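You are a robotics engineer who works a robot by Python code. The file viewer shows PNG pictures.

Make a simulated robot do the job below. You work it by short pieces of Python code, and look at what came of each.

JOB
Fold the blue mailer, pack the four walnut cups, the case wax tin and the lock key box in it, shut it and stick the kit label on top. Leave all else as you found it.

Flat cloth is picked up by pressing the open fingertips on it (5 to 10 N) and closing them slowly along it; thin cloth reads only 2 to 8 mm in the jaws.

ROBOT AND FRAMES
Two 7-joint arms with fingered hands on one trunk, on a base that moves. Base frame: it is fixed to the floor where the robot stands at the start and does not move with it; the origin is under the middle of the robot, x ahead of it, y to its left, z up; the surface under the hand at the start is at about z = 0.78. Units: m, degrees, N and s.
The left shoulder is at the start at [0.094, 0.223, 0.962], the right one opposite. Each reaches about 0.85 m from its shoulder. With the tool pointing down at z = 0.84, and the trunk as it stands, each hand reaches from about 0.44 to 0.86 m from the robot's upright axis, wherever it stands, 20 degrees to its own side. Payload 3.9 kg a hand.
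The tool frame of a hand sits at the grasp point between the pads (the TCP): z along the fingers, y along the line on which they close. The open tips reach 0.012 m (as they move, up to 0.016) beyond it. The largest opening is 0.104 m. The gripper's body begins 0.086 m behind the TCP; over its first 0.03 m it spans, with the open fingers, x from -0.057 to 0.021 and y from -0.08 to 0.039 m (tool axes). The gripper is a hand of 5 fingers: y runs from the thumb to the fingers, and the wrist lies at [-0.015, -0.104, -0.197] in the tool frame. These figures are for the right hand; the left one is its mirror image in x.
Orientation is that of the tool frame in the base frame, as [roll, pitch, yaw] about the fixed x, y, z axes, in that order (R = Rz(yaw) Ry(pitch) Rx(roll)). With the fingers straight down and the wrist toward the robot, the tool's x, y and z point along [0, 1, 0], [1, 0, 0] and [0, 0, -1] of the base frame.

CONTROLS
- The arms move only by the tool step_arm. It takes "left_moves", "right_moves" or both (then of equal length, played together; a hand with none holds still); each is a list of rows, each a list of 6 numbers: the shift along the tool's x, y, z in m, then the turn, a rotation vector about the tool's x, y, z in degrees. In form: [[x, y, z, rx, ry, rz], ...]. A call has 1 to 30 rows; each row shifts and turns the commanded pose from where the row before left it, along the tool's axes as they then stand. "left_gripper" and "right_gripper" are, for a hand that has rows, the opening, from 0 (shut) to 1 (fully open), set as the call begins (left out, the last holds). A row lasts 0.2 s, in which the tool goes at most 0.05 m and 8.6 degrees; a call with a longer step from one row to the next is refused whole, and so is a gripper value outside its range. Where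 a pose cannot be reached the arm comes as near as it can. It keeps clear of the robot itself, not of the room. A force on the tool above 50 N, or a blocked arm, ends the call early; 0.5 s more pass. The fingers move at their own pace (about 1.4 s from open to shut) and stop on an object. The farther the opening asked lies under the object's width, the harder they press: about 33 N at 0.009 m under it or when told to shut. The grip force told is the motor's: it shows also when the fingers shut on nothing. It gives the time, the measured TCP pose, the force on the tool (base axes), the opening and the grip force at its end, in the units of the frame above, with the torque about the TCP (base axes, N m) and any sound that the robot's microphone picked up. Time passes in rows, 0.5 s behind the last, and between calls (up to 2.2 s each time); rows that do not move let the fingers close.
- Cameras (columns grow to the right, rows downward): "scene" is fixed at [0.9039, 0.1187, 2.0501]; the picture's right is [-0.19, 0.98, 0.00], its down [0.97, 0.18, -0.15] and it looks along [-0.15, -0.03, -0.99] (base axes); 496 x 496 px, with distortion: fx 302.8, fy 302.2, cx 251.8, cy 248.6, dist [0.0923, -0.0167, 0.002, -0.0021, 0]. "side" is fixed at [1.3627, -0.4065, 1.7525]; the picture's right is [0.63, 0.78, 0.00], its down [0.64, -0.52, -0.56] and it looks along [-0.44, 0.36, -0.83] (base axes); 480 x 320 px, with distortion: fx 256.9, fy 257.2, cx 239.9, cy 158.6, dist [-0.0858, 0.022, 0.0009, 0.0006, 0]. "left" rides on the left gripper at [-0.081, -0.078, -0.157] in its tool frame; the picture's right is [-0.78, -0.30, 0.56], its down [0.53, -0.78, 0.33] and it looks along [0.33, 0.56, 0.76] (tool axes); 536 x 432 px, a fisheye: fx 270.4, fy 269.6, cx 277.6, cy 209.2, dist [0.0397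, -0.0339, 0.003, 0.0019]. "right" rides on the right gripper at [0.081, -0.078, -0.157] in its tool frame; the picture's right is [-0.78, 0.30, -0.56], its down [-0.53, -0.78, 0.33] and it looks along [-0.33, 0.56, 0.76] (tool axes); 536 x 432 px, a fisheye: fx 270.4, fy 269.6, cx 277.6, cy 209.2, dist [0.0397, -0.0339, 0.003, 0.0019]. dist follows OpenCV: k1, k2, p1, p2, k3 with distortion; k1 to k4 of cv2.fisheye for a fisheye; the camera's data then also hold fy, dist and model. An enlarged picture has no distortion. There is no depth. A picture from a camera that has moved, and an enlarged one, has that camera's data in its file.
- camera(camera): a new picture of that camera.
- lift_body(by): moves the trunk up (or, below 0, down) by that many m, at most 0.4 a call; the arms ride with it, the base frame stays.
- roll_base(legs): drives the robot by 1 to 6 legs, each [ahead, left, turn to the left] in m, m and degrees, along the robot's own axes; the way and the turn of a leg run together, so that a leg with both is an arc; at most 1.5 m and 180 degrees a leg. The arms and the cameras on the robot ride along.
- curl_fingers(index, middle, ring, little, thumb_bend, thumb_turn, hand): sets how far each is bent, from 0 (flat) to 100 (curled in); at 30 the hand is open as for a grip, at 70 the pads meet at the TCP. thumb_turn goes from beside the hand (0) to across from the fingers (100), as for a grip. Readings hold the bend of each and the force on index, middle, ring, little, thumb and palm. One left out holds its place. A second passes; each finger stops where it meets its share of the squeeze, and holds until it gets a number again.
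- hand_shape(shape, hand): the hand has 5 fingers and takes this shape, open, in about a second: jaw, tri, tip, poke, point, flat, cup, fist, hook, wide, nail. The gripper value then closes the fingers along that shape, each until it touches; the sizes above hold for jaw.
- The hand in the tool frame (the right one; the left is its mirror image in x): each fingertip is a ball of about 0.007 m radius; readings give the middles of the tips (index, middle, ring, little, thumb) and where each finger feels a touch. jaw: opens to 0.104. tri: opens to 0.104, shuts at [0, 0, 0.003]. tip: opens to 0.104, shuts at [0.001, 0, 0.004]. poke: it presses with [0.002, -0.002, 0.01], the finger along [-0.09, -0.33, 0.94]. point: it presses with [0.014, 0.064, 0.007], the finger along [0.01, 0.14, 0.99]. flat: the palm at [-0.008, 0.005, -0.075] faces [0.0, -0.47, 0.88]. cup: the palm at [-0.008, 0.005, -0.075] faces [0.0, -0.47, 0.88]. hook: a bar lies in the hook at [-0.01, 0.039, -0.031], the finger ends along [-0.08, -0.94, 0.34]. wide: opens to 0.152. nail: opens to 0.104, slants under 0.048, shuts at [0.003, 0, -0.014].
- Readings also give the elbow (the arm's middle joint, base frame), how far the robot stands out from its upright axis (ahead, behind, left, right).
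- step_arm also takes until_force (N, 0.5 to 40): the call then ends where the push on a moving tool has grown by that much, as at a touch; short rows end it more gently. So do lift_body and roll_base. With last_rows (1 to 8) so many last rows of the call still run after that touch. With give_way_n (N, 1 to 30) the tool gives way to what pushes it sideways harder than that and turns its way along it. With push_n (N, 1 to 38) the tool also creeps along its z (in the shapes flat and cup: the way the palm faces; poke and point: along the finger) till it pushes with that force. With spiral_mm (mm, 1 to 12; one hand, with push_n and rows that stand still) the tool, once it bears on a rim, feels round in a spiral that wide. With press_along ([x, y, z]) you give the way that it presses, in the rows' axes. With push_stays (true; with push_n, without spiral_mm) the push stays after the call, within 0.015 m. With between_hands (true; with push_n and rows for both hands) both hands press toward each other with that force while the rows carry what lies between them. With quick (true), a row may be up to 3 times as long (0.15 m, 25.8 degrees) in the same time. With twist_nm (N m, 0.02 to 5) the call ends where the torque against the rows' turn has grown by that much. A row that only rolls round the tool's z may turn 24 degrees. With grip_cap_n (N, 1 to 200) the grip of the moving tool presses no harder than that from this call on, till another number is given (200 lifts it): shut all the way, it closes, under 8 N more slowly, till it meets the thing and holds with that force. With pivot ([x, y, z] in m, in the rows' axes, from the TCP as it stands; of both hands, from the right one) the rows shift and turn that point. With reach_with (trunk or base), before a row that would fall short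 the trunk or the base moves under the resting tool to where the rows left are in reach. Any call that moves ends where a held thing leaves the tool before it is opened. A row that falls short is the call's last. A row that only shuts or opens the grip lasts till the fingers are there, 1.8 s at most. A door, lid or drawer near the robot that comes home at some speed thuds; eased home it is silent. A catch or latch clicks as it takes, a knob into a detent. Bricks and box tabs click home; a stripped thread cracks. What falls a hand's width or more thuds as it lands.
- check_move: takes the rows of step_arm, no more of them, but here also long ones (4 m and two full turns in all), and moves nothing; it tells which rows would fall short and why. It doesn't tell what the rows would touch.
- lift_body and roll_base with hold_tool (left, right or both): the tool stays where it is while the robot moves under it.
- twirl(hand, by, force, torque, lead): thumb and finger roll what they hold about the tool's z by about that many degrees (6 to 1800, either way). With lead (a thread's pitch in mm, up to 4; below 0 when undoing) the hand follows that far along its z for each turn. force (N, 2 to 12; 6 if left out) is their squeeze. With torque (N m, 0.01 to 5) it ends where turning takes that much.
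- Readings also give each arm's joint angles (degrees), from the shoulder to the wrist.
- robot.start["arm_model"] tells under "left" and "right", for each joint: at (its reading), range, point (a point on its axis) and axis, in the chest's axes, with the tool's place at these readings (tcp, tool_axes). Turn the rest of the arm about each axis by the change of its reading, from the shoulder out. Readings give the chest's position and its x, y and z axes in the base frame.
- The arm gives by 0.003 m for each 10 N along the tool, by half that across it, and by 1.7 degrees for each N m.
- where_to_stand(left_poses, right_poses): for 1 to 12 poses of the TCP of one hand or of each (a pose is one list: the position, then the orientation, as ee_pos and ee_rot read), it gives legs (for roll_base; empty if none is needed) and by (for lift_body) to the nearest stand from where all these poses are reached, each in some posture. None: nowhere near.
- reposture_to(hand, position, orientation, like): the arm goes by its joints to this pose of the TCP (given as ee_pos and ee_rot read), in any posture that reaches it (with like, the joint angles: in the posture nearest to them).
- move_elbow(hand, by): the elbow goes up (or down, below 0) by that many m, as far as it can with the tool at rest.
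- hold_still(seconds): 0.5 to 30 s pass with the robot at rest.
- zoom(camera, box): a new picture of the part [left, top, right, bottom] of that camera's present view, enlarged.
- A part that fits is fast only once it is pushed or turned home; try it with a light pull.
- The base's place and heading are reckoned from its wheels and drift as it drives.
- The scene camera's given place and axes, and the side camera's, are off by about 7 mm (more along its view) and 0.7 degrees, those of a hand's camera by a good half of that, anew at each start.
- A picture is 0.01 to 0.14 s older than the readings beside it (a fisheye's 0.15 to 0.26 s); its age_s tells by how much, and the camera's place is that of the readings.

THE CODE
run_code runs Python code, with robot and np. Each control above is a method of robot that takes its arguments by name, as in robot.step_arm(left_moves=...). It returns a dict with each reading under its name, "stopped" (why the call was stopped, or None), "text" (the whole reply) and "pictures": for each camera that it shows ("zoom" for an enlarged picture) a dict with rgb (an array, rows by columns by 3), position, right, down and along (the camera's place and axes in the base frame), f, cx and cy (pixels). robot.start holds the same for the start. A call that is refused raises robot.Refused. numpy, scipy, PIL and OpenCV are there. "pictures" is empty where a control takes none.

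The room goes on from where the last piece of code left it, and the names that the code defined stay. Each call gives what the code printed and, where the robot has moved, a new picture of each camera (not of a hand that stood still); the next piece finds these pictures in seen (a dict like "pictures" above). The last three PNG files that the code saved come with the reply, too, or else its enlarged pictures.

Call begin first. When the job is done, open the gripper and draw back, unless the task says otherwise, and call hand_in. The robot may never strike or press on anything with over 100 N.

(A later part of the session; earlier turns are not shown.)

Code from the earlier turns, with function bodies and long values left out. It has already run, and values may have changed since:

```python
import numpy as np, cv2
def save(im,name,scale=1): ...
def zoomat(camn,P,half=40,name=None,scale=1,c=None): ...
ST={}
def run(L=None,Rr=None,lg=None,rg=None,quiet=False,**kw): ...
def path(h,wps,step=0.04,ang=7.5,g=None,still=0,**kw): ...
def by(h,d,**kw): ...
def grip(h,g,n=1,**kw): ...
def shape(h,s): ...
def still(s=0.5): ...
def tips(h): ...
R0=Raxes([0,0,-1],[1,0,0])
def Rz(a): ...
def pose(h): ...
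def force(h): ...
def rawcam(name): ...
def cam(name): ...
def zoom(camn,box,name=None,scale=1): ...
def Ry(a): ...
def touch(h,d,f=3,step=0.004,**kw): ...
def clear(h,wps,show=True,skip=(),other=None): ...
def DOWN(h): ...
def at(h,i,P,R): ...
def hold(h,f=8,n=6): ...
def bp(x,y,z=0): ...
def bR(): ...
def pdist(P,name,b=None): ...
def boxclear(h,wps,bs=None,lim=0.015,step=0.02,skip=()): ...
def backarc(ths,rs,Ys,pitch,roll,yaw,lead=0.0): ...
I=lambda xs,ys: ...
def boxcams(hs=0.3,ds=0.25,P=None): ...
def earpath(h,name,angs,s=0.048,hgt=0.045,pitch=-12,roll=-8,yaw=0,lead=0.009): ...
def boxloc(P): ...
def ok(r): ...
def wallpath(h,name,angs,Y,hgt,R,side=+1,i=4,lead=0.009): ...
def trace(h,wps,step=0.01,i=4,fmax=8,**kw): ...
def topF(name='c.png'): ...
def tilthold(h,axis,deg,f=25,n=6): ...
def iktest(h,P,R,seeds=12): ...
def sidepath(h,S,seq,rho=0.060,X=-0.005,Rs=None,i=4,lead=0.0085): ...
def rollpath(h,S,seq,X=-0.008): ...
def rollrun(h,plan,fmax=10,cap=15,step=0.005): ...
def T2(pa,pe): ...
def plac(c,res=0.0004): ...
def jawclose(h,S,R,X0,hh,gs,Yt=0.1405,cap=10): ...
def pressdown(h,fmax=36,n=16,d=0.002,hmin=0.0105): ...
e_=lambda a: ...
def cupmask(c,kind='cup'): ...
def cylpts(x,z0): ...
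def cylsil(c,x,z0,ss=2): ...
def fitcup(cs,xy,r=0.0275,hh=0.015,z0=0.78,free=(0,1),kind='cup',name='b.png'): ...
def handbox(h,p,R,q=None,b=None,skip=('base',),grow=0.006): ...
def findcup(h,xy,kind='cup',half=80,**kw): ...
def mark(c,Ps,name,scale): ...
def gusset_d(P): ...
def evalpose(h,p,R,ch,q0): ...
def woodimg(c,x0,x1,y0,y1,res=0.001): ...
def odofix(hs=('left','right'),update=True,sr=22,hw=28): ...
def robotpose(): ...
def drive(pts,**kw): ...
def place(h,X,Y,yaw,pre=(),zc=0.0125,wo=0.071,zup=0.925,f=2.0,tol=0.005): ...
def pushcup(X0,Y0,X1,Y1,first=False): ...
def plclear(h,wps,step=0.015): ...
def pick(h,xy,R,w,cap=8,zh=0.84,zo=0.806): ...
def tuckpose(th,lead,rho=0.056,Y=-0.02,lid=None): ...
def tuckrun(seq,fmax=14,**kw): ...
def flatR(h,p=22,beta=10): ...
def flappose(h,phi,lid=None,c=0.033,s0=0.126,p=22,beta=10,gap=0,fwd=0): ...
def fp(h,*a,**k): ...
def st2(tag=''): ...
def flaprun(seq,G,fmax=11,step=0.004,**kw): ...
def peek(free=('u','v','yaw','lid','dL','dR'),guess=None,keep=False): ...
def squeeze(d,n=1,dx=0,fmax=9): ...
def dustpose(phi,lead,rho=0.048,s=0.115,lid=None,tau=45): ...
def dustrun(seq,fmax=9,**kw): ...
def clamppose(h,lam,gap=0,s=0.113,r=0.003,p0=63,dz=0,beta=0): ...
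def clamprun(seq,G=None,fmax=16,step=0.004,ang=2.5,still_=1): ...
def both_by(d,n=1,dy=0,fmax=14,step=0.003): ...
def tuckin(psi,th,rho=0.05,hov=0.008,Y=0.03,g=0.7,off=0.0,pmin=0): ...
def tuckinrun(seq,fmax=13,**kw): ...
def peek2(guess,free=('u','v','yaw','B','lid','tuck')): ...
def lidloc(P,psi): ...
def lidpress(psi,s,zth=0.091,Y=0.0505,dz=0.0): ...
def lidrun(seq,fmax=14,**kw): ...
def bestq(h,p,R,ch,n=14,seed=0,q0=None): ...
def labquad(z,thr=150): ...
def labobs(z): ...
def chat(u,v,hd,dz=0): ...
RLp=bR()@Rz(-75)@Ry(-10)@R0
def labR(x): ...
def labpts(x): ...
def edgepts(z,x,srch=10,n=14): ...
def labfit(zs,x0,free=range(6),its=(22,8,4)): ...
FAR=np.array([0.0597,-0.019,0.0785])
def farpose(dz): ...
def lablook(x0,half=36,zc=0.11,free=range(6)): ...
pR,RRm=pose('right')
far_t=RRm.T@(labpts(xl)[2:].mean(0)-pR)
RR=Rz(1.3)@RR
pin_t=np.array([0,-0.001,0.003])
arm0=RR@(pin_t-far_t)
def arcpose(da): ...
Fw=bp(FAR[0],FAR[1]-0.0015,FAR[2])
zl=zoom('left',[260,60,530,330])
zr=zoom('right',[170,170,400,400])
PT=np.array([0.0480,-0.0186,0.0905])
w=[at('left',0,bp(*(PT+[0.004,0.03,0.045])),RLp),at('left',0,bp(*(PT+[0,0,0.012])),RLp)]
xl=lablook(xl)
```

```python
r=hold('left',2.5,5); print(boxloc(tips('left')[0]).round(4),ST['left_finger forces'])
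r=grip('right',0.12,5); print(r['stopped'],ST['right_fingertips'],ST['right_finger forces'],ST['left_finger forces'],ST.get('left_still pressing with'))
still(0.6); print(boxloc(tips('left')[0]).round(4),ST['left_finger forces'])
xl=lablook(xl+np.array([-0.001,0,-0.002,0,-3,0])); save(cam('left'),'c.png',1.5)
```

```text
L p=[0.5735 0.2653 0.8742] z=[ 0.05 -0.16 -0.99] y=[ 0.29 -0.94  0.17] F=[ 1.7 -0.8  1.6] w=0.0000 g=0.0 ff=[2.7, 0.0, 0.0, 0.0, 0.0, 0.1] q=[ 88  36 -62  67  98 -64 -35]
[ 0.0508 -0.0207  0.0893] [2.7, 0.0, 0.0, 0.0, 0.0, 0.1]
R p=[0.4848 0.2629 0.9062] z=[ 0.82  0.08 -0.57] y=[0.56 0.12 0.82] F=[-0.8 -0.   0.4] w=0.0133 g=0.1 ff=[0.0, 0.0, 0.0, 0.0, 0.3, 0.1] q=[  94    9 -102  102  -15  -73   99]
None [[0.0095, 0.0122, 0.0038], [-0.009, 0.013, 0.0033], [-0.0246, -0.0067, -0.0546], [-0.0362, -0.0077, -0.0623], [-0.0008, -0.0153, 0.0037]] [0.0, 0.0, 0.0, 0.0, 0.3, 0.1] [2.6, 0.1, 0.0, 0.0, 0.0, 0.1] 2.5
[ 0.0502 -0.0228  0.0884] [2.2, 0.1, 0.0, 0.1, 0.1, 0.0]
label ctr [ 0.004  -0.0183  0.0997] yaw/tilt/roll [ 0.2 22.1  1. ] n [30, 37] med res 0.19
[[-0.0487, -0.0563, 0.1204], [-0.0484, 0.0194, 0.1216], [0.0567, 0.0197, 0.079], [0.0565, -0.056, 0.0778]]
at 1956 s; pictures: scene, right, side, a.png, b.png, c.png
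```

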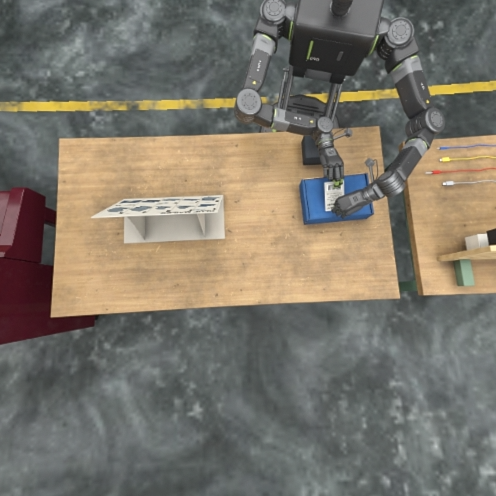

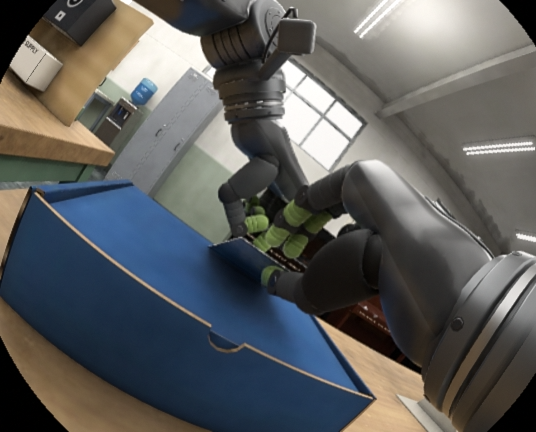

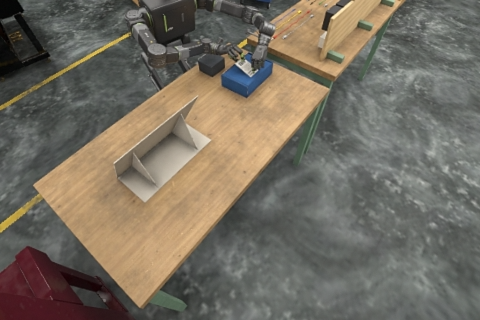

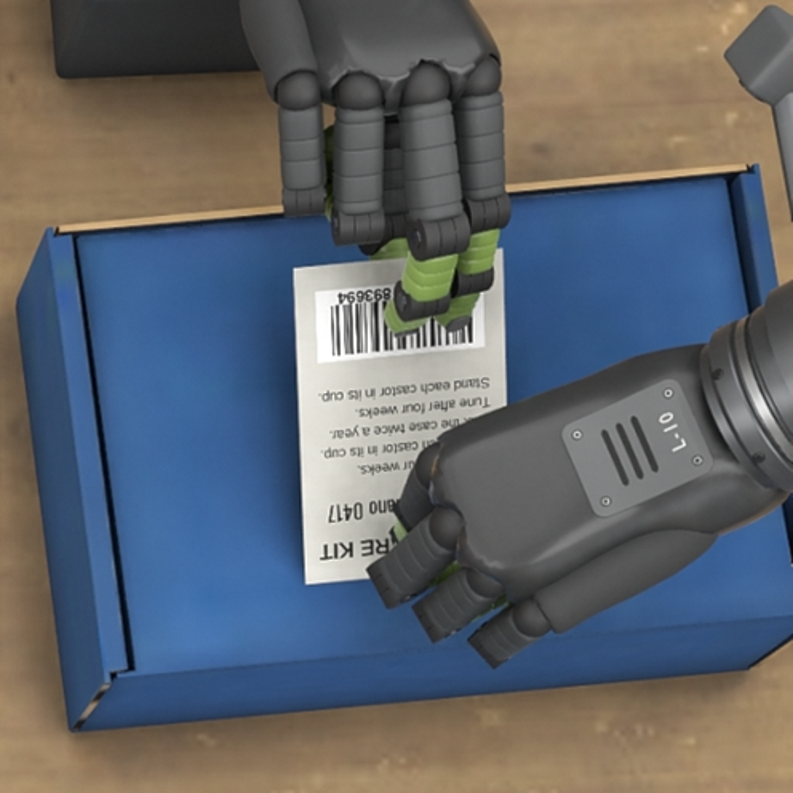

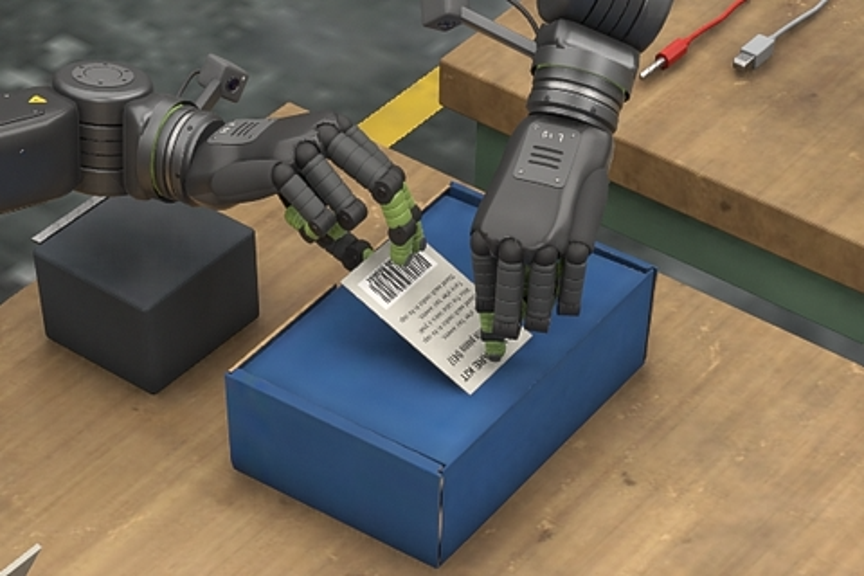

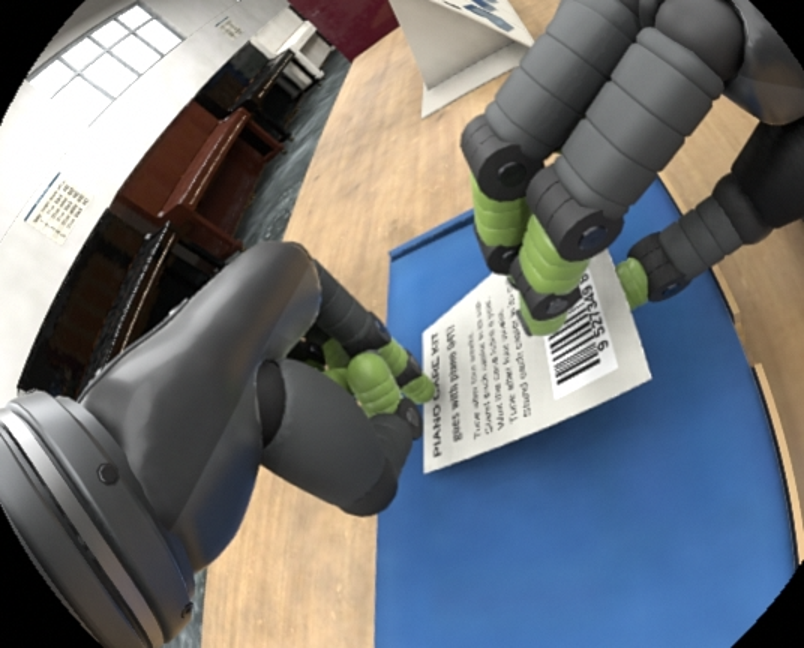

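```python
p2,_=pose('right')
r=path('right',[(p2+bR()@np.array([-0.008,0,-0.003]),RR)],step=0.002,still=2,quiet=True); print(r['stopped'],force('right').round(1),ST['right_finger forces'],ST['left_finger forces'])
still(0.5)
xl=lablook(xl+np.array([-0.0,0,-0.002,0,-3,0])); save(cam('left'),'c.png',1.5)
```

```text
None [-1.2 -0.6  0.1] [0.0, 0.0, 0.0, 0.0, 0.2, 0.0] [1.3, 0.1, 0.0, 0.0, 0.0, 0.0]
label ctr [ 0.0004 -0.0159  0.0975] yaw/tilt/roll [-0.2 20.3  0.9] n [30, 35] med res 0.23
[[-0.0532, -0.0536, 0.1165], [-0.0526, 0.0221, 0.1177], [0.0539, 0.0218, 0.0784], [0.0533, -0.0539, 0.0772]]
at 1959 s; pictures: scene, right, side, a.png, b.png, c.png
```

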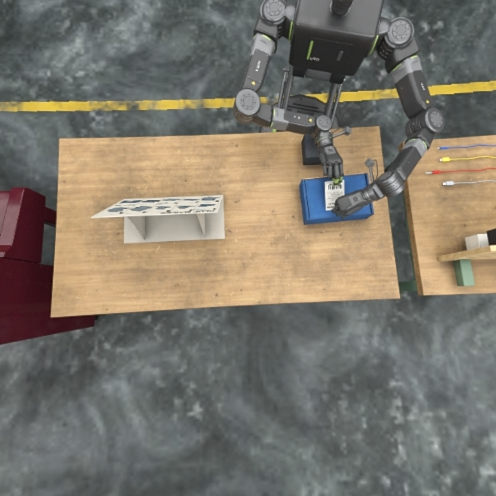

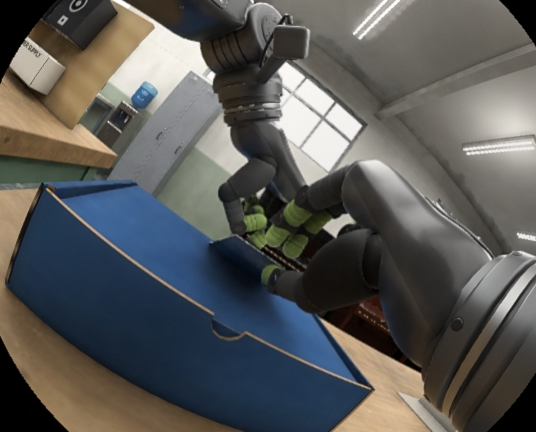

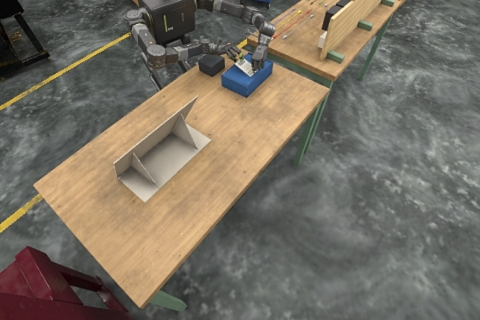

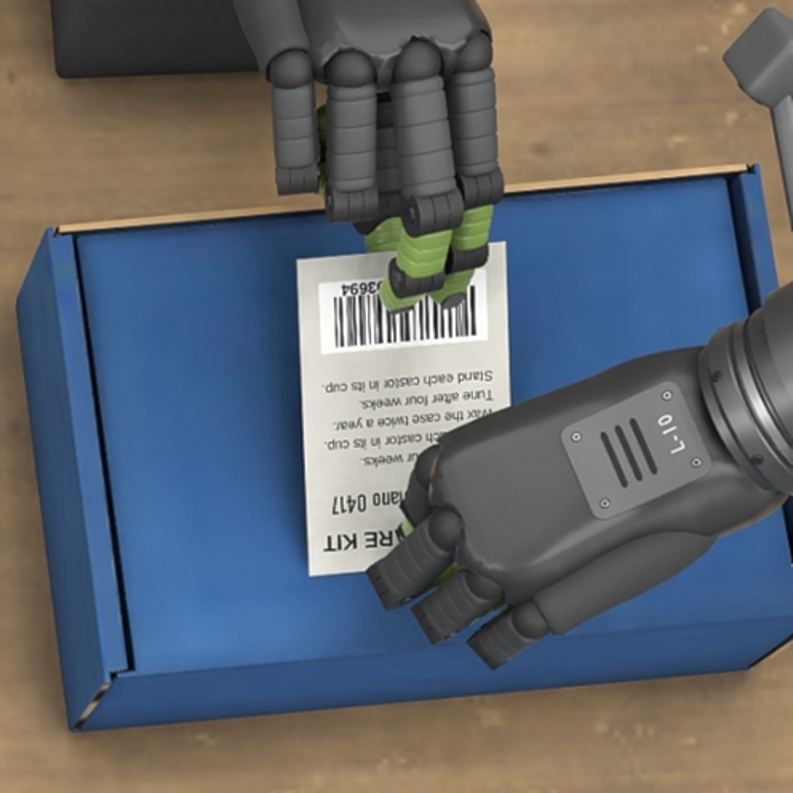

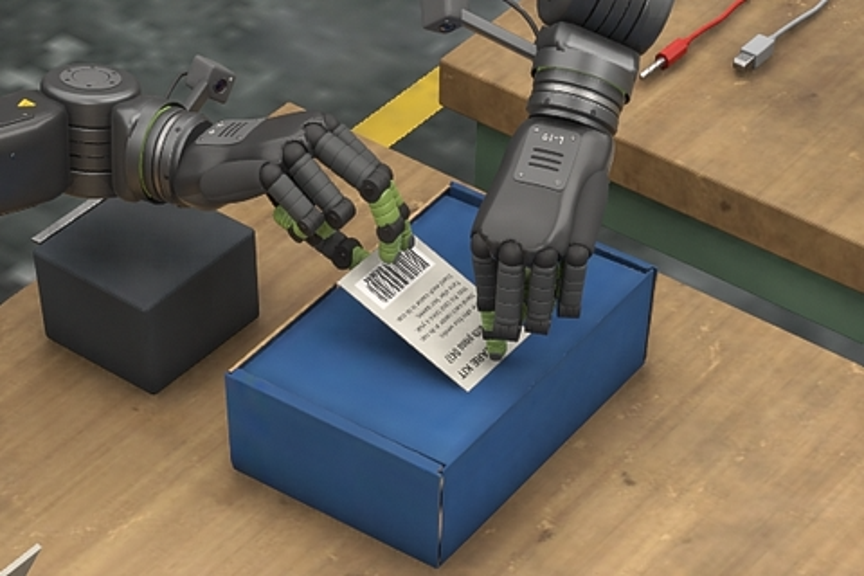

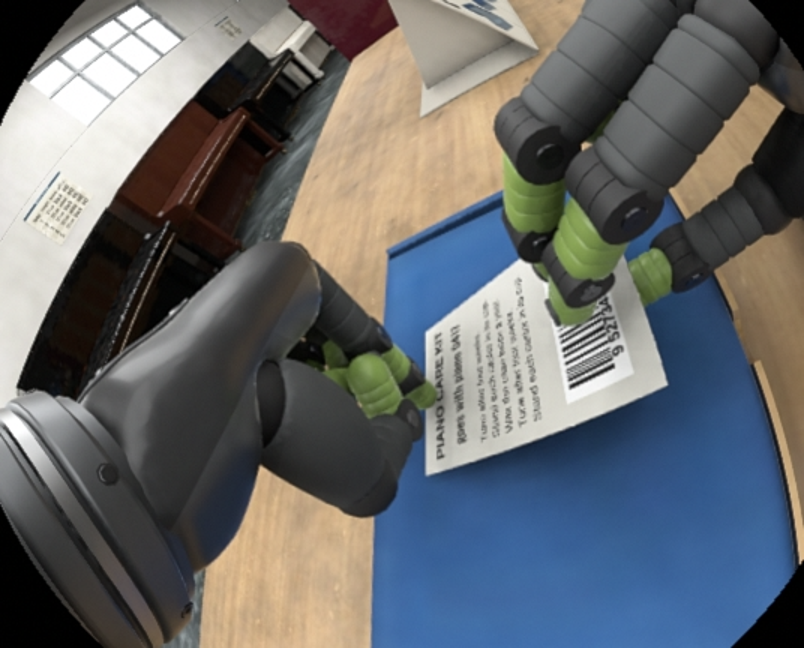

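```python
r=path('right',[(p2+bR()@np.array([-0.032,0,-0.004]),RR)],step=0.005,still=2); print(r['stopped'],ST['left_finger forces'],boxloc(tips('left')[0]))
print([l for l in r['text'].split('\n') if not l.startswith(('left_','right_'))])
still(0.5)
try: xl=lablook([-0.003,-0.016,0.079,0,0,0],zc=0.09)
except Exception as e: print(e)
save(cam('left'),'c.png',1.5)
```

```text
R p=[0.455  0.2607 0.9017] z=[ 0.82  0.08 -0.57] y=[0.56 0.12 0.82] F=[ 0.3 -0.3 -0.3] w=0.0123 g=0.1 ff=[0.1, 0.0, 0.0, 0.0, 0.1, 0.1] q=[  93   10 -103  109  -17  -78   98]
None [0.8, 0.1, 0.0, 0.0, 0.0, 0.1] [ 0.0515 -0.0202  0.0853]
['t: 1960.7', "right joints allow a turn about the tool's z of: [90.0, -160.0]", 'trunk travel left (down, up): [-0.164, 0.227]', 'robot x, y, heading: [-0.1708, 0.2478, -2.9]', 'stands out: [0.725, 0.427, 0.479, 0.324]', 'chest position: [-0.1471, 0.2467, 1.0442]', 'chest axes: [[0.9812, -0.048, -0.1869], [0.0486, 0.9988, -0.0012], [0.1868, -0.0079, 0.9824]]']
label ctr [-0.0038 -0.0159  0.0768] yaw/tilt/roll [-0.2 -0.9  0.6] n [39, 45] med res 0.22
[[-0.0606, -0.0536, 0.0756], [-0.0604, 0.0221, 0.0763], [0.0531, 0.0217, 0.0781], [0.0529, -0.054, 0.0774]]
at 1961 s; pictures: scene, right, side, a.png, b.png, c.png
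```

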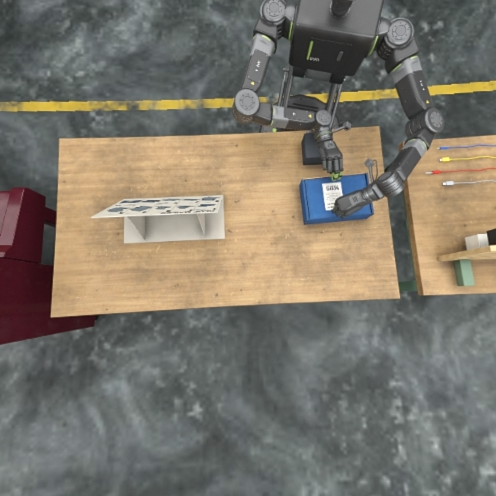

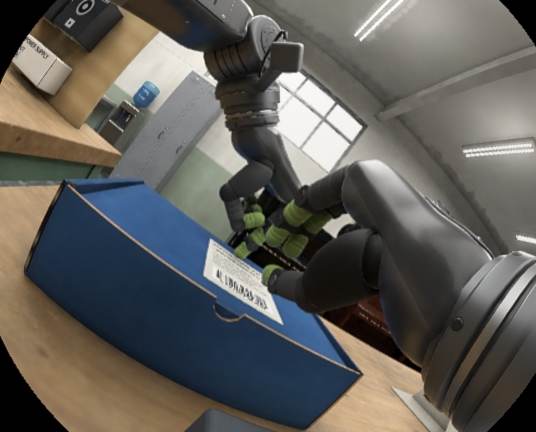

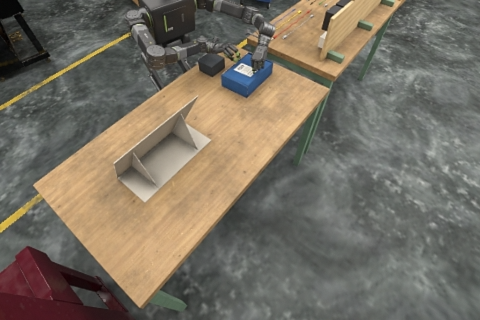

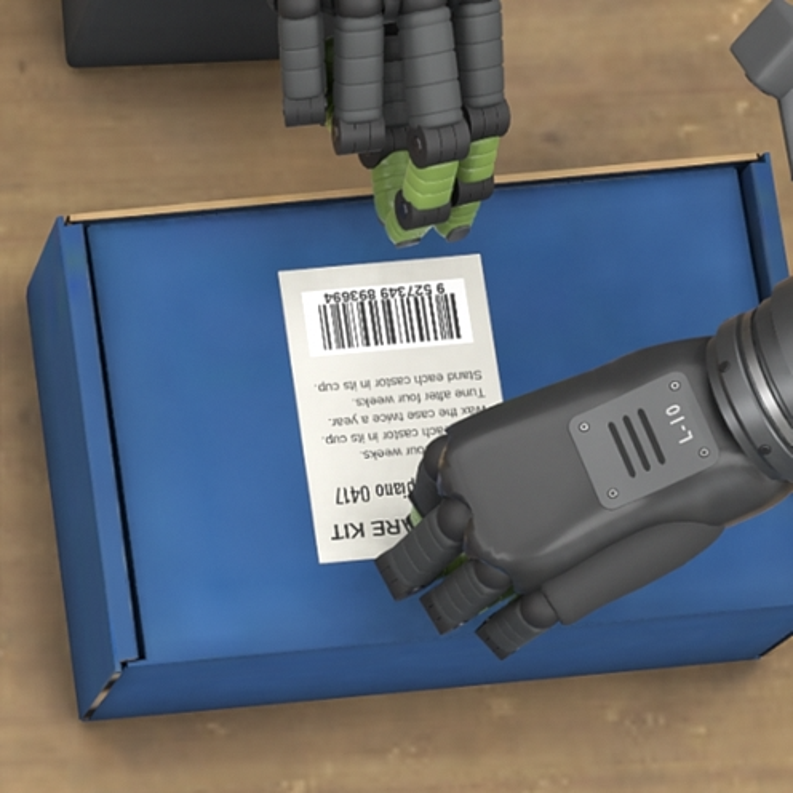

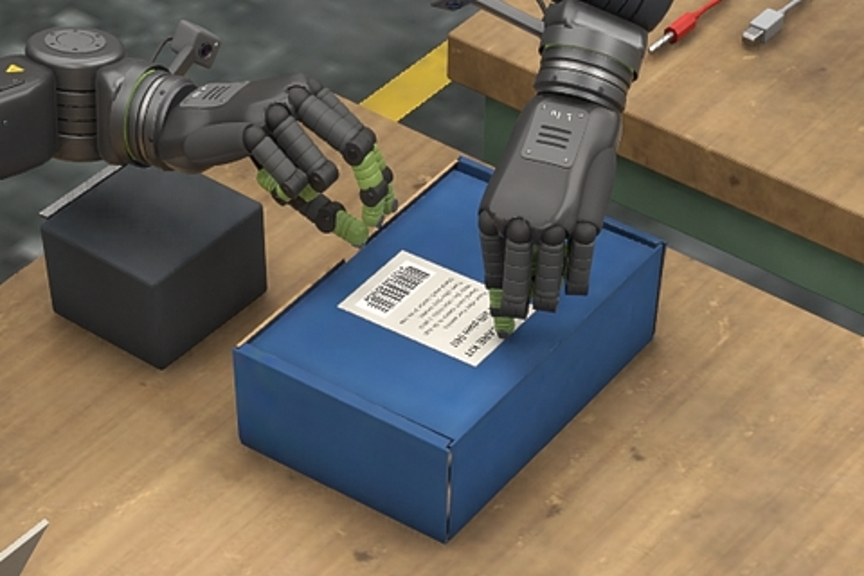

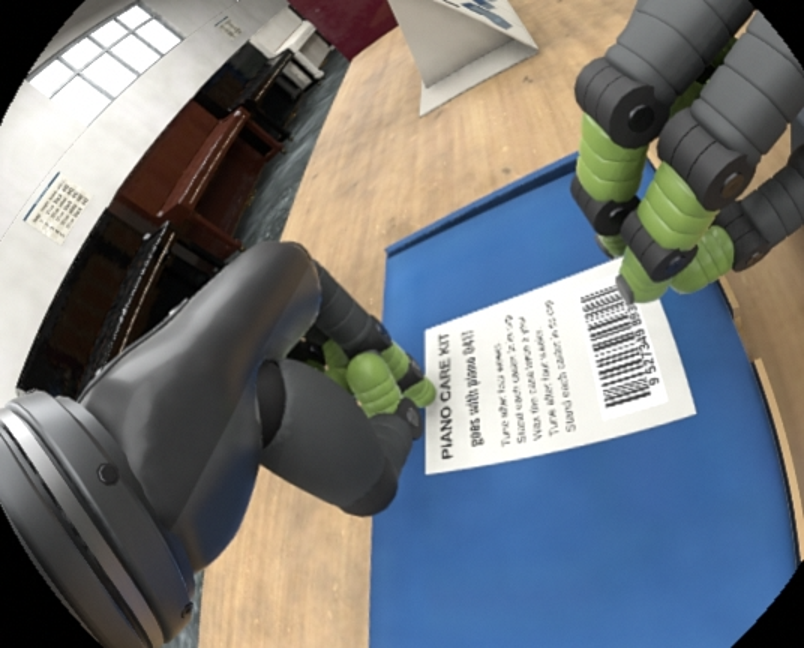

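```python
pR,_=pose('right')
wr=[(pR+[-0.01,0,0.06],RR),(np.array([0.43,0.10,1.0]),Rz(-10)@Ry(-50)@R0)]
clear('right',wr); r=path('right',wr,step=0.02,ang=4,quiet=True)
def presspt(X,Y,f=8,n=7):
    cur=boxloc(tips('left')[0])
    w=[at('left',0,bp(cur[0],cur[1],0.097),RLp),at('left',0,bp(X,Y,0.097),RLp),at('left',0,bp(X,Y,0.0865),RLp)]
    r=path('left',w[:1],step=0.005,quiet=True); r=path('left',w[1:],step=0.015,still=1,quiet=True)
    r=run(L=[[0]*6]*n,push_n=f,press_along=DOWN('left'),quiet=True)
    print((X,Y),boxloc(tips('left')[0]).round(4),force('left').round(1),ST['left_finger forces'][0],r['stopped'],[l for l in r['text'].split('\n') if 'sound' in l.lower() or 'hear' in l.lower()])
cx,cy=-0.0038,-0.0159
clear('left',[at('left',0,bp(cx-0.045,cy-0.027,0.085),RLp)])
presspt(cx,cy,8,10)
still(0.5); xl=lablook(xl,zc=0.09,free=(0,1,3))
```

```text
right clear {'disp': (0.014, 'wrist')} ik err 0.000 0.0 [103.  30. -91. 124.   5. -89.  91.]
left clear {} ik err 0.000 0.0 [ 84.  44. -65.  95.  89. -58. -13.]
(-0.0038, -0.0159) [-0.0053 -0.0161  0.0861] [-0.6  2.   6.9] 8.1 None []
label ctr [-0.0036 -0.016   0.0768] yaw/tilt/roll [-0.2 -0.9  0.6] n [44, 52] med res 0.24
[[-0.0604, -0.0537, 0.0756], [-0.0602, 0.022, 0.0763], [0.0533, 0.0217, 0.0781], [0.053, -0.054, 0.0774]]
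at 1970 s; pictures: scene, right, left, side, a.png, b.png
```

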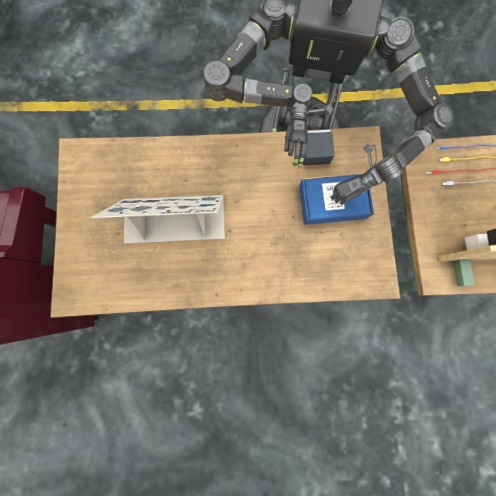

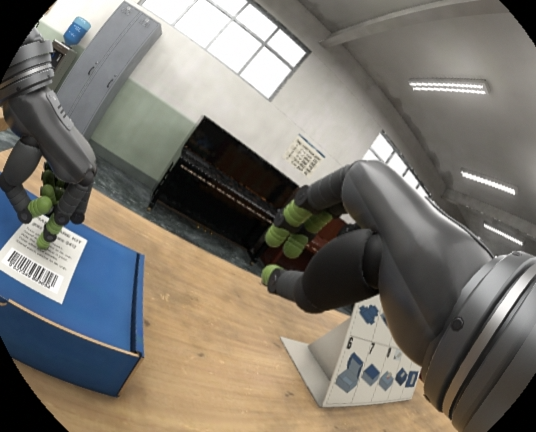

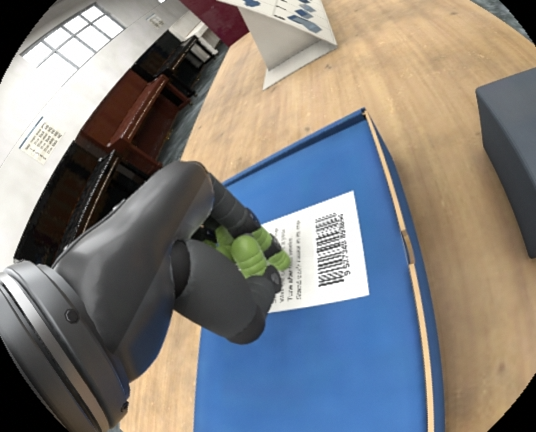

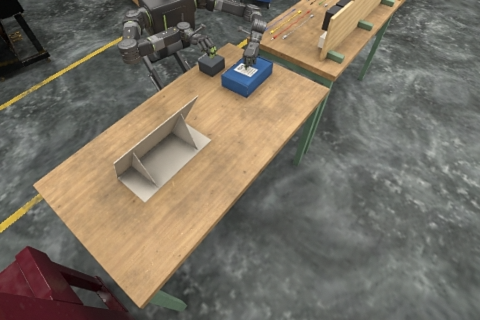

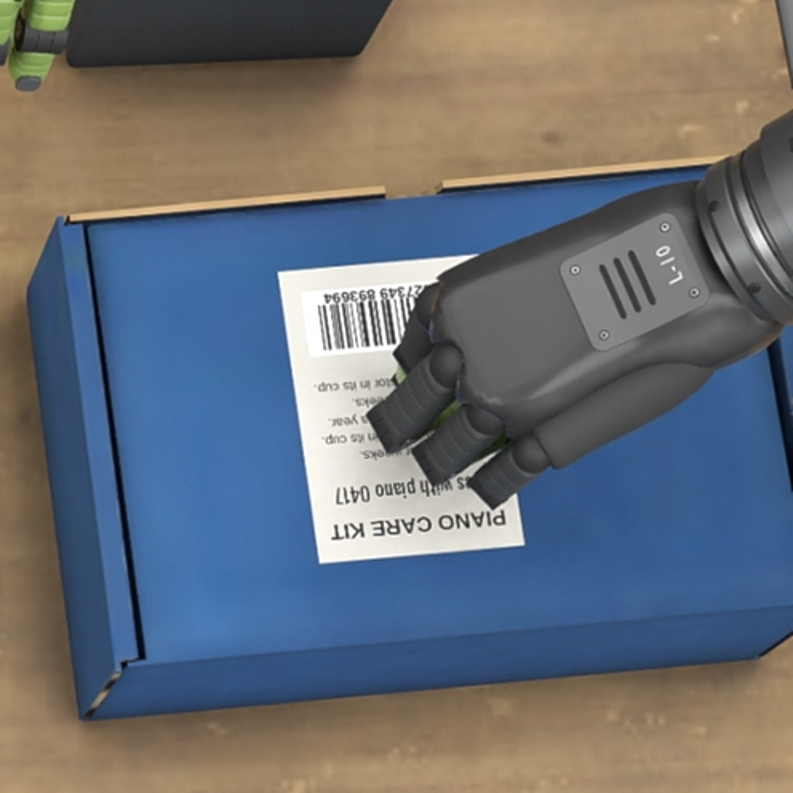

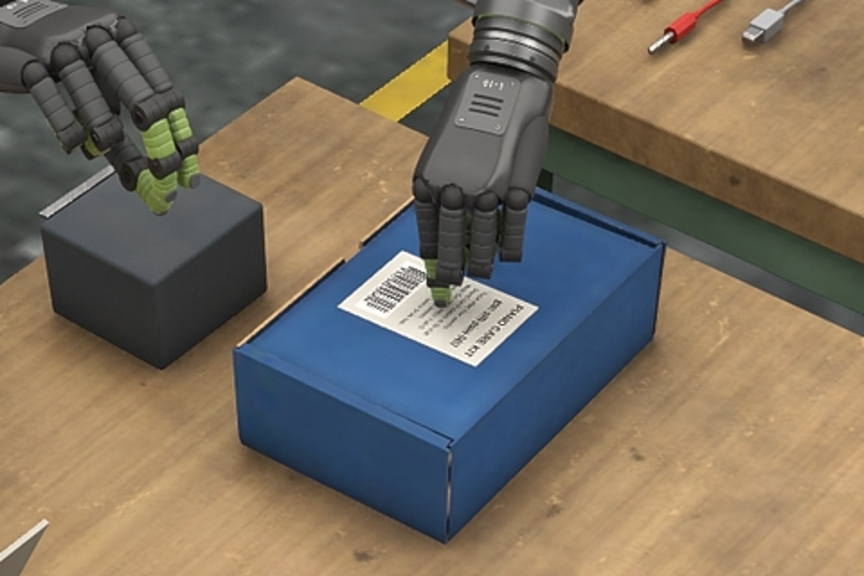

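```python
for dx,dy in ((0.044,0),(0.044,-0.026),(0.015,-0.026),(-0.015,-0.026),(-0.044,-0.026),(-0.044,0),(-0.044,0.026),(-0.015,0.026),(0.015,0.026),(0.044,0.026),(0.022,0),(-0.022,0)):
    presspt(cx+dx,cy+dy,9,7)
cur=boxloc(tips('left')[0])
r=path('left',[at('left',0,bp(cur[0],cur[1],0.10),RLp)],step=0.005,quiet=True)
r=path('left',[at('left',0,bp(0.02,0.08,0.16),RLp)],step=0.02,still=2,quiet=True)
still(0.5); xl=lablook(xl,zc=0.09)
```

```text
(0.0402, -0.0159) [ 0.0387 -0.0148  0.0846] [ 0.5 -1.   8.1] 8.6 None []
(0.0402, -0.0419) [ 0.0408 -0.0408  0.0856] [-0.5  0.7  9.6] 8.7 None []
(0.0112, -0.0419) [ 0.0101 -0.0457  0.0845] [-1.3  0.4 10.2] 9.8 None []
(-0.0188, -0.0419) [-0.0191 -0.0412  0.0842] [-1.   0.3  9.4] 9.6 None []
(-0.047799999999999995, -0.0419) [-0.047  -0.0403  0.0838] [-0.9  2.   9.2] 9.2 None []
(-0.047799999999999995, -0.0159) [-0.0479 -0.0169  0.0838] [-0.4  0.7 10.2] 9.9 None []
(-0.047799999999999995, 0.010099999999999998) [-0.0461  0.0096  0.0832] [0.6 0.5 9.4] 8.5 None []
(-0.0188, 0.010099999999999998) [-0.0167  0.0089  0.0838] [ 1.1 -1.8  7.8] 7.8 None []
(0.0112, 0.010099999999999998) [0.0105 0.0118 0.0848] [-0.3  0.1  9.2] 9.5 None []
(0.0402, 0.010099999999999998) [0.0422 0.007  0.0854] [-1.   0.5 10.2] 9.7 None []
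(0.018199999999999997, -0.0159) [ 0.0177 -0.0177  0.0856] [ 1.3 -1.   8.2] 8.5 None []
(-0.0258, -0.0159) [-0.027  -0.017   0.0849] [-1.5  0.5 10.8] 10.2 None []
label ctr [-0.0036 -0.0159  0.077 ] yaw/tilt/roll [-0.1 -1.   0.5] n [56, 56] med res 0.23
[[-0.0604, -0.0536, 0.0756], [-0.0603, 0.0221, 0.0763], [0.0532, 0.0218, 0.0783], [0.0531, -0.0539, 0.0776]]
at 2021 s; pictures: scene, left, side, a.png, b.png
```

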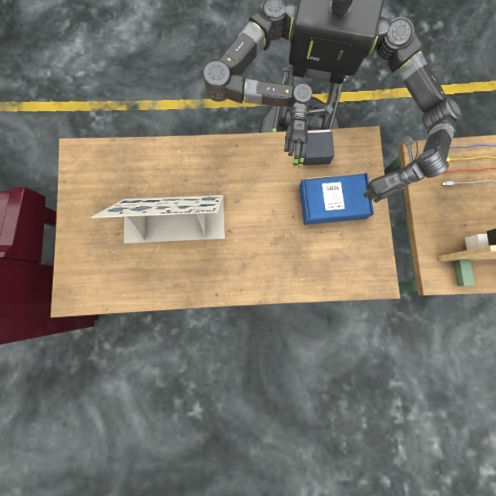

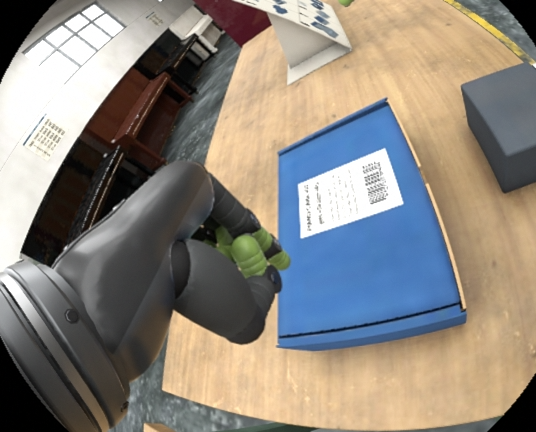

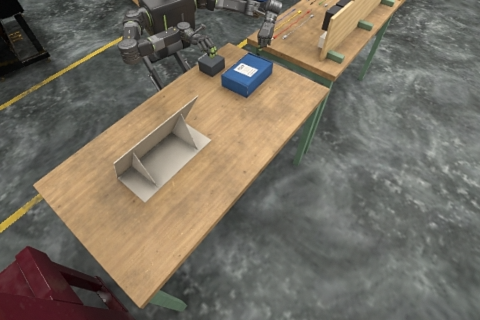

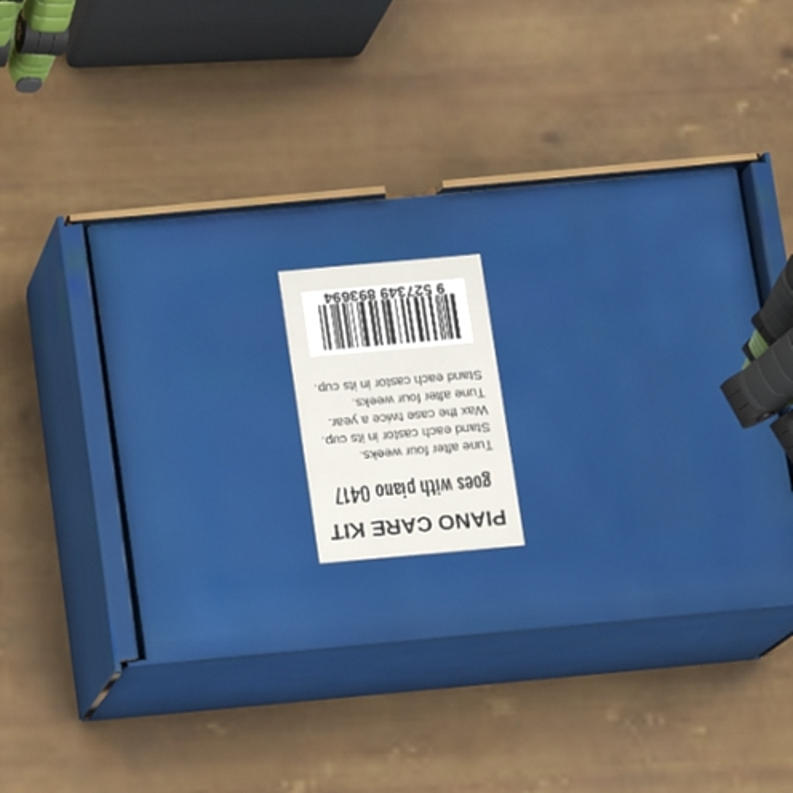

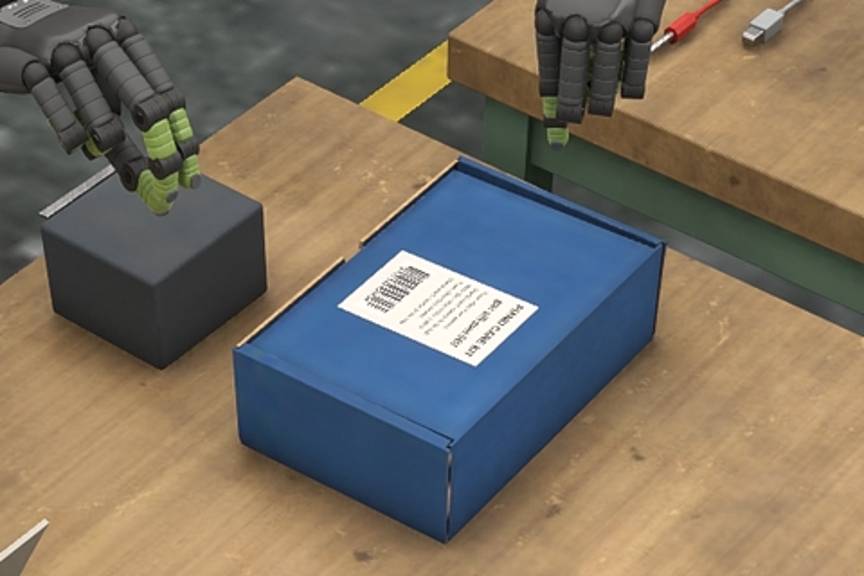

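```python
RH=bR()@Rz(25)@Ry(-20)@R0
r=grip('right',0.3,3,grip_cap_n=200)
wr=[at('right',1,bp(-0.01,-0.10,0.16),RH),at('right',1,bp(-0.01,-0.10,0.105),RH)]
T=np.array(ST['right_fingertips']); print(((T-T[1])@RH.T).round(3))
lw=at('left',0,bp(cx,cy+0.01,0.086),RLp)
print(clear('right',wr,other=lw))
if clear('right',wr,other=lw,show=False)>0.01:
    r=path('right',wr,step=0.02,ang=5,still=1)
    r=touch('right',[0,0,-0.025],f=2,step=0.003)
    r=hold('right',8,6); print(np.round([boxloc(t) for t in tips('right')],3))
    r=path('left',[at('left',0,bp(cx,cy+0.01,0.12),RLp),at('left',0,bp(cx-0.01,cy+0.01,0.0865),RLp)],step=0.012,still=1,quiet=True)
    r=run(L=[[0]*6]*5,push_n=3,press_along=DOWN('left'),quiet=True); print(boxloc(tips('left')[0]),force('left')@bR())
    d=pose('left')[1].T@bR()@np.array([0.0015,0,0])
    r=run(L=[list(map(float,d))+[0,0,0]]*6,push_n=3,press_along=DOWN('left'),quiet=True); print(boxloc(tips('left')[0]),force('left')@bR(),ST['left_finger forces'],force('right')@bR())
    cur=boxloc(tips('left')[0])
    r=path('left',[at('left',0,bp(cur[0],cur[1],0.10),RLp)],step=0.005,quiet=True)
    r=path('left',[at('left',0,bp(0.02,0.08,0.16),RLp)],step=0.02,still=2,quiet=True)
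    r=by('right',[0,0,0.015],step=0.004,quiet=True); r=path('right',[wr[0],(np.array([0.43,0.10,1.0]),Rz(-10)@Ry(-50)@R0)],step=0.02,ang=5,still=1,quiet=True)
still(0.5); xl=lablook(xl,zc=0.09)
```

```text
R p=[0.4277 0.1011 1.0004] z=[ 0.75 -0.13 -0.65] y=[ 0.64 -0.12  0.76] F=[ 0.3 -0.3 -0.5] w=0.0302 g=0.0 ff=[0.0, 0.0, 0.0, 0.0, 0.1, 0.0] q=[104  30 -91 124   6 -90  91]
[[-0.01   0.016 -0.   ]
 [ 0.     0.     0.   ]
 [-0.036 -0.035  0.045]
 [-0.034 -0.047  0.052]
 [-0.044 -0.011 -0.015]]
right clear {} ik err 0.000 0.0 [106.  24. -98.  93.  54. -37.  50.]
0.055
R p=[0.4901 0.1815 0.8826] z=[ 0.3   0.16 -0.94] y=[0.83 0.43 0.34] F=[ 0.4 -0.1  0.5] w=0.0302 g=0.0 ff=[0.1, 0.0, 0.0, 0.0, 0.0, 0.0] q=[106  24 -98  94  54 -37  49]
   STOPPED: stopped in row 4 (right hand): the force on the tool changed by as much as was asked; the commanded pose now lies on the row's line, as far along as the tool got
R p=[0.489  0.1793 0.8781] z=[ 0.3   0.15 -0.94] y=[0.84 0.43 0.34] F=[-0.1  0.2  1.2] w=0.0304 g=0.1 ff=[0.0, 0.0, 0.0, 0.1, 0.6, 0.1] q=[105  24 -98  94  54 -37  49]
R p=[0.4878 0.1787 0.8779] z=[ 0.3   0.16 -0.94] y=[0.83 0.43 0.34] F=[-1.9 -2.6  8. ] w=0.0307 g=0.0 ff=[0.0, 0.1, 0.0, 0.1, 8.2, 0.0] q=[105  24 -98  94  54 -37  49]
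[[-0.02  -0.085  0.1  ]
 [-0.011 -0.101  0.1  ]
 [-0.048 -0.136  0.145]
 [-0.046 -0.148  0.152]
 [-0.055 -0.111  0.086]]
[-0.0133 -0.0068  0.0834] [ 0.4852 -0.1206  3.    ]
[-0.0042 -0.0059  0.0849] [-1.1422  1.6234  3.5   ] [4.0, 0.0, 0.0, 0.0, 0.0, 0.1] [ 0.4617 -0.6299  8.4   ]
label ctr [-0.0036 -0.0159  0.077 ] yaw/tilt/roll [-0.1 -1.   0.5] n [56, 56] med res 0.22
[[-0.0604, -0.0536, 0.0757], [-0.0602, 0.022, 0.0764], [0.0532, 0.0218, 0.0783], [0.0531, -0.0539, 0.0777]]
at 2042 s; pictures: scene, right, side, a.png, b.png
```

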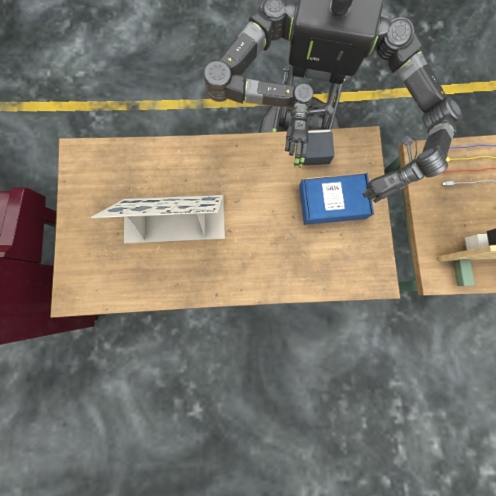

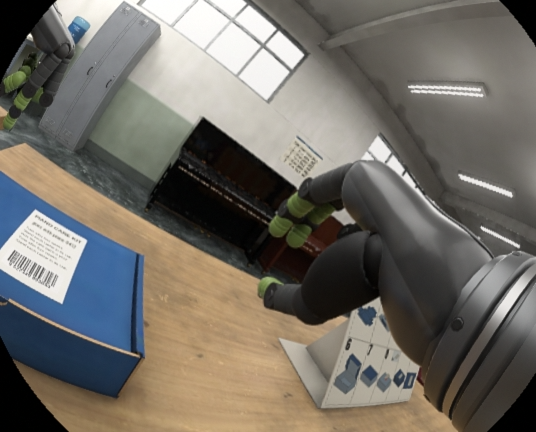

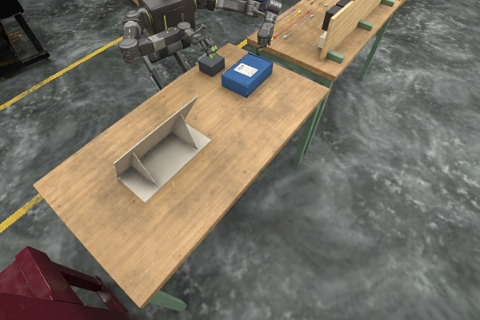

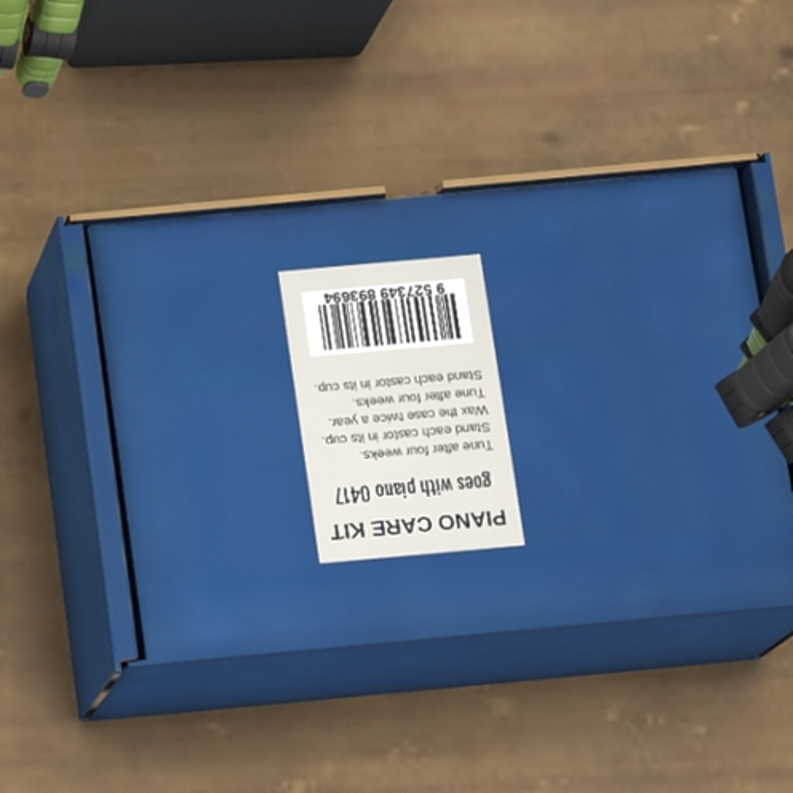

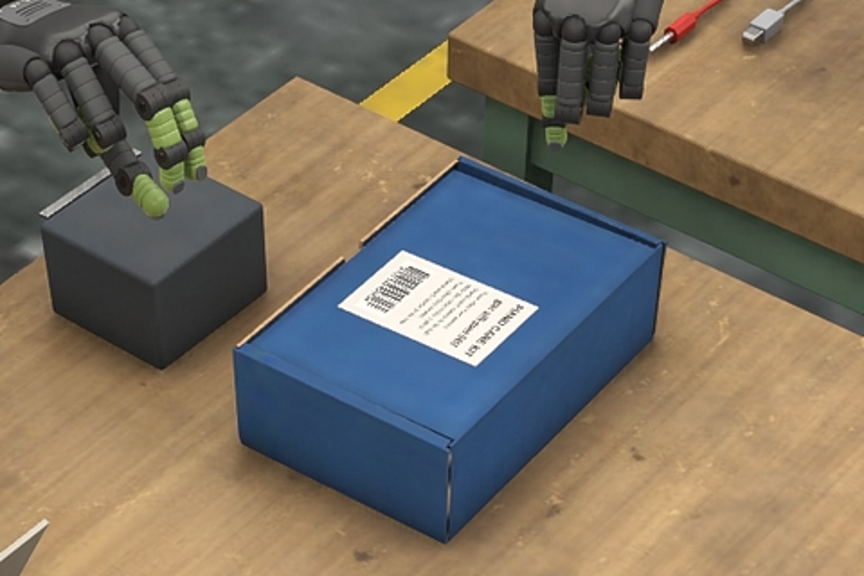

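```python
wl=[(np.array([0.54,0.37,1.02]),Rz(-50)@Ry(-25)@R0),(np.array([0.52,0.33,1.04]),Rz(-20)@Ry(-45)@R0)]
if clear('left',wl)>0.02: r=path('left',wl,step=0.025,ang=5,quiet=True)
shape('left','jaw'); shape('right','jaw')
r=run(L=[[0]*6]*2,Rr=[[0]*6]*2,lg=1.0,rg=1.0)
drive([(-0.42,0.36,-15)]); still(30)
a=robot.start['pictures']['scene']['rgb']; b=rawcam('scene')['rgb']
save(np.hstack([a[100:340,30:496],]),'a.png',2.0); save(b[100:340,30:496],'b.png',2.0)
zd=zoomat('side',bp(0.0,0,0.05),40,'c.png',1.8)
zs=zoomat('scene',bp(0.0,-0.019,0.09),36); xl=labfit([zs,zd],xl)
```

```text
left clear {} ik err 0.000 0.0 [ 75.  53. -44. 123.  24. -67.  54.]
L p=[0.5199 0.3293 1.0408] z=[ 0.66 -0.24 -0.71] y=[ 0.67 -0.24  0.7 ] F=[ 0.3 -0.6  0. ] w=0.0947 g=0.1 ff=[0.0, 0.0, 0.0, 0.1, 0.0, 0.0] q=[ 74  53 -43 124  24 -68  54]
R p=[0.4283 0.1012 1.0013] z=[ 0.76 -0.14 -0.64] y=[ 0.63 -0.11  0.77] F=[ 0.1 -0.3  0.2] w=0.0976 g=0.1 ff=[0.1, 0.1, 0.0, 0.0, 0.0, 0.0] q=[104  29 -92 124   6 -90  92]
stopped None [ -0.4219   0.361  -15.2576]
label ctr [-0.0036 -0.0159  0.077 ] yaw/tilt/roll [-0.1 -1.   0.5] n [56, 56] med res 0.22
[[-0.0604, -0.0536, 0.0757], [-0.0602, 0.0221, 0.0764], [0.0533, 0.0218, 0.0783], [0.0531, -0.0539, 0.0776]]
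at 2082 s; pictures: scene, right, left, side, a.png, b.png, c.png
```

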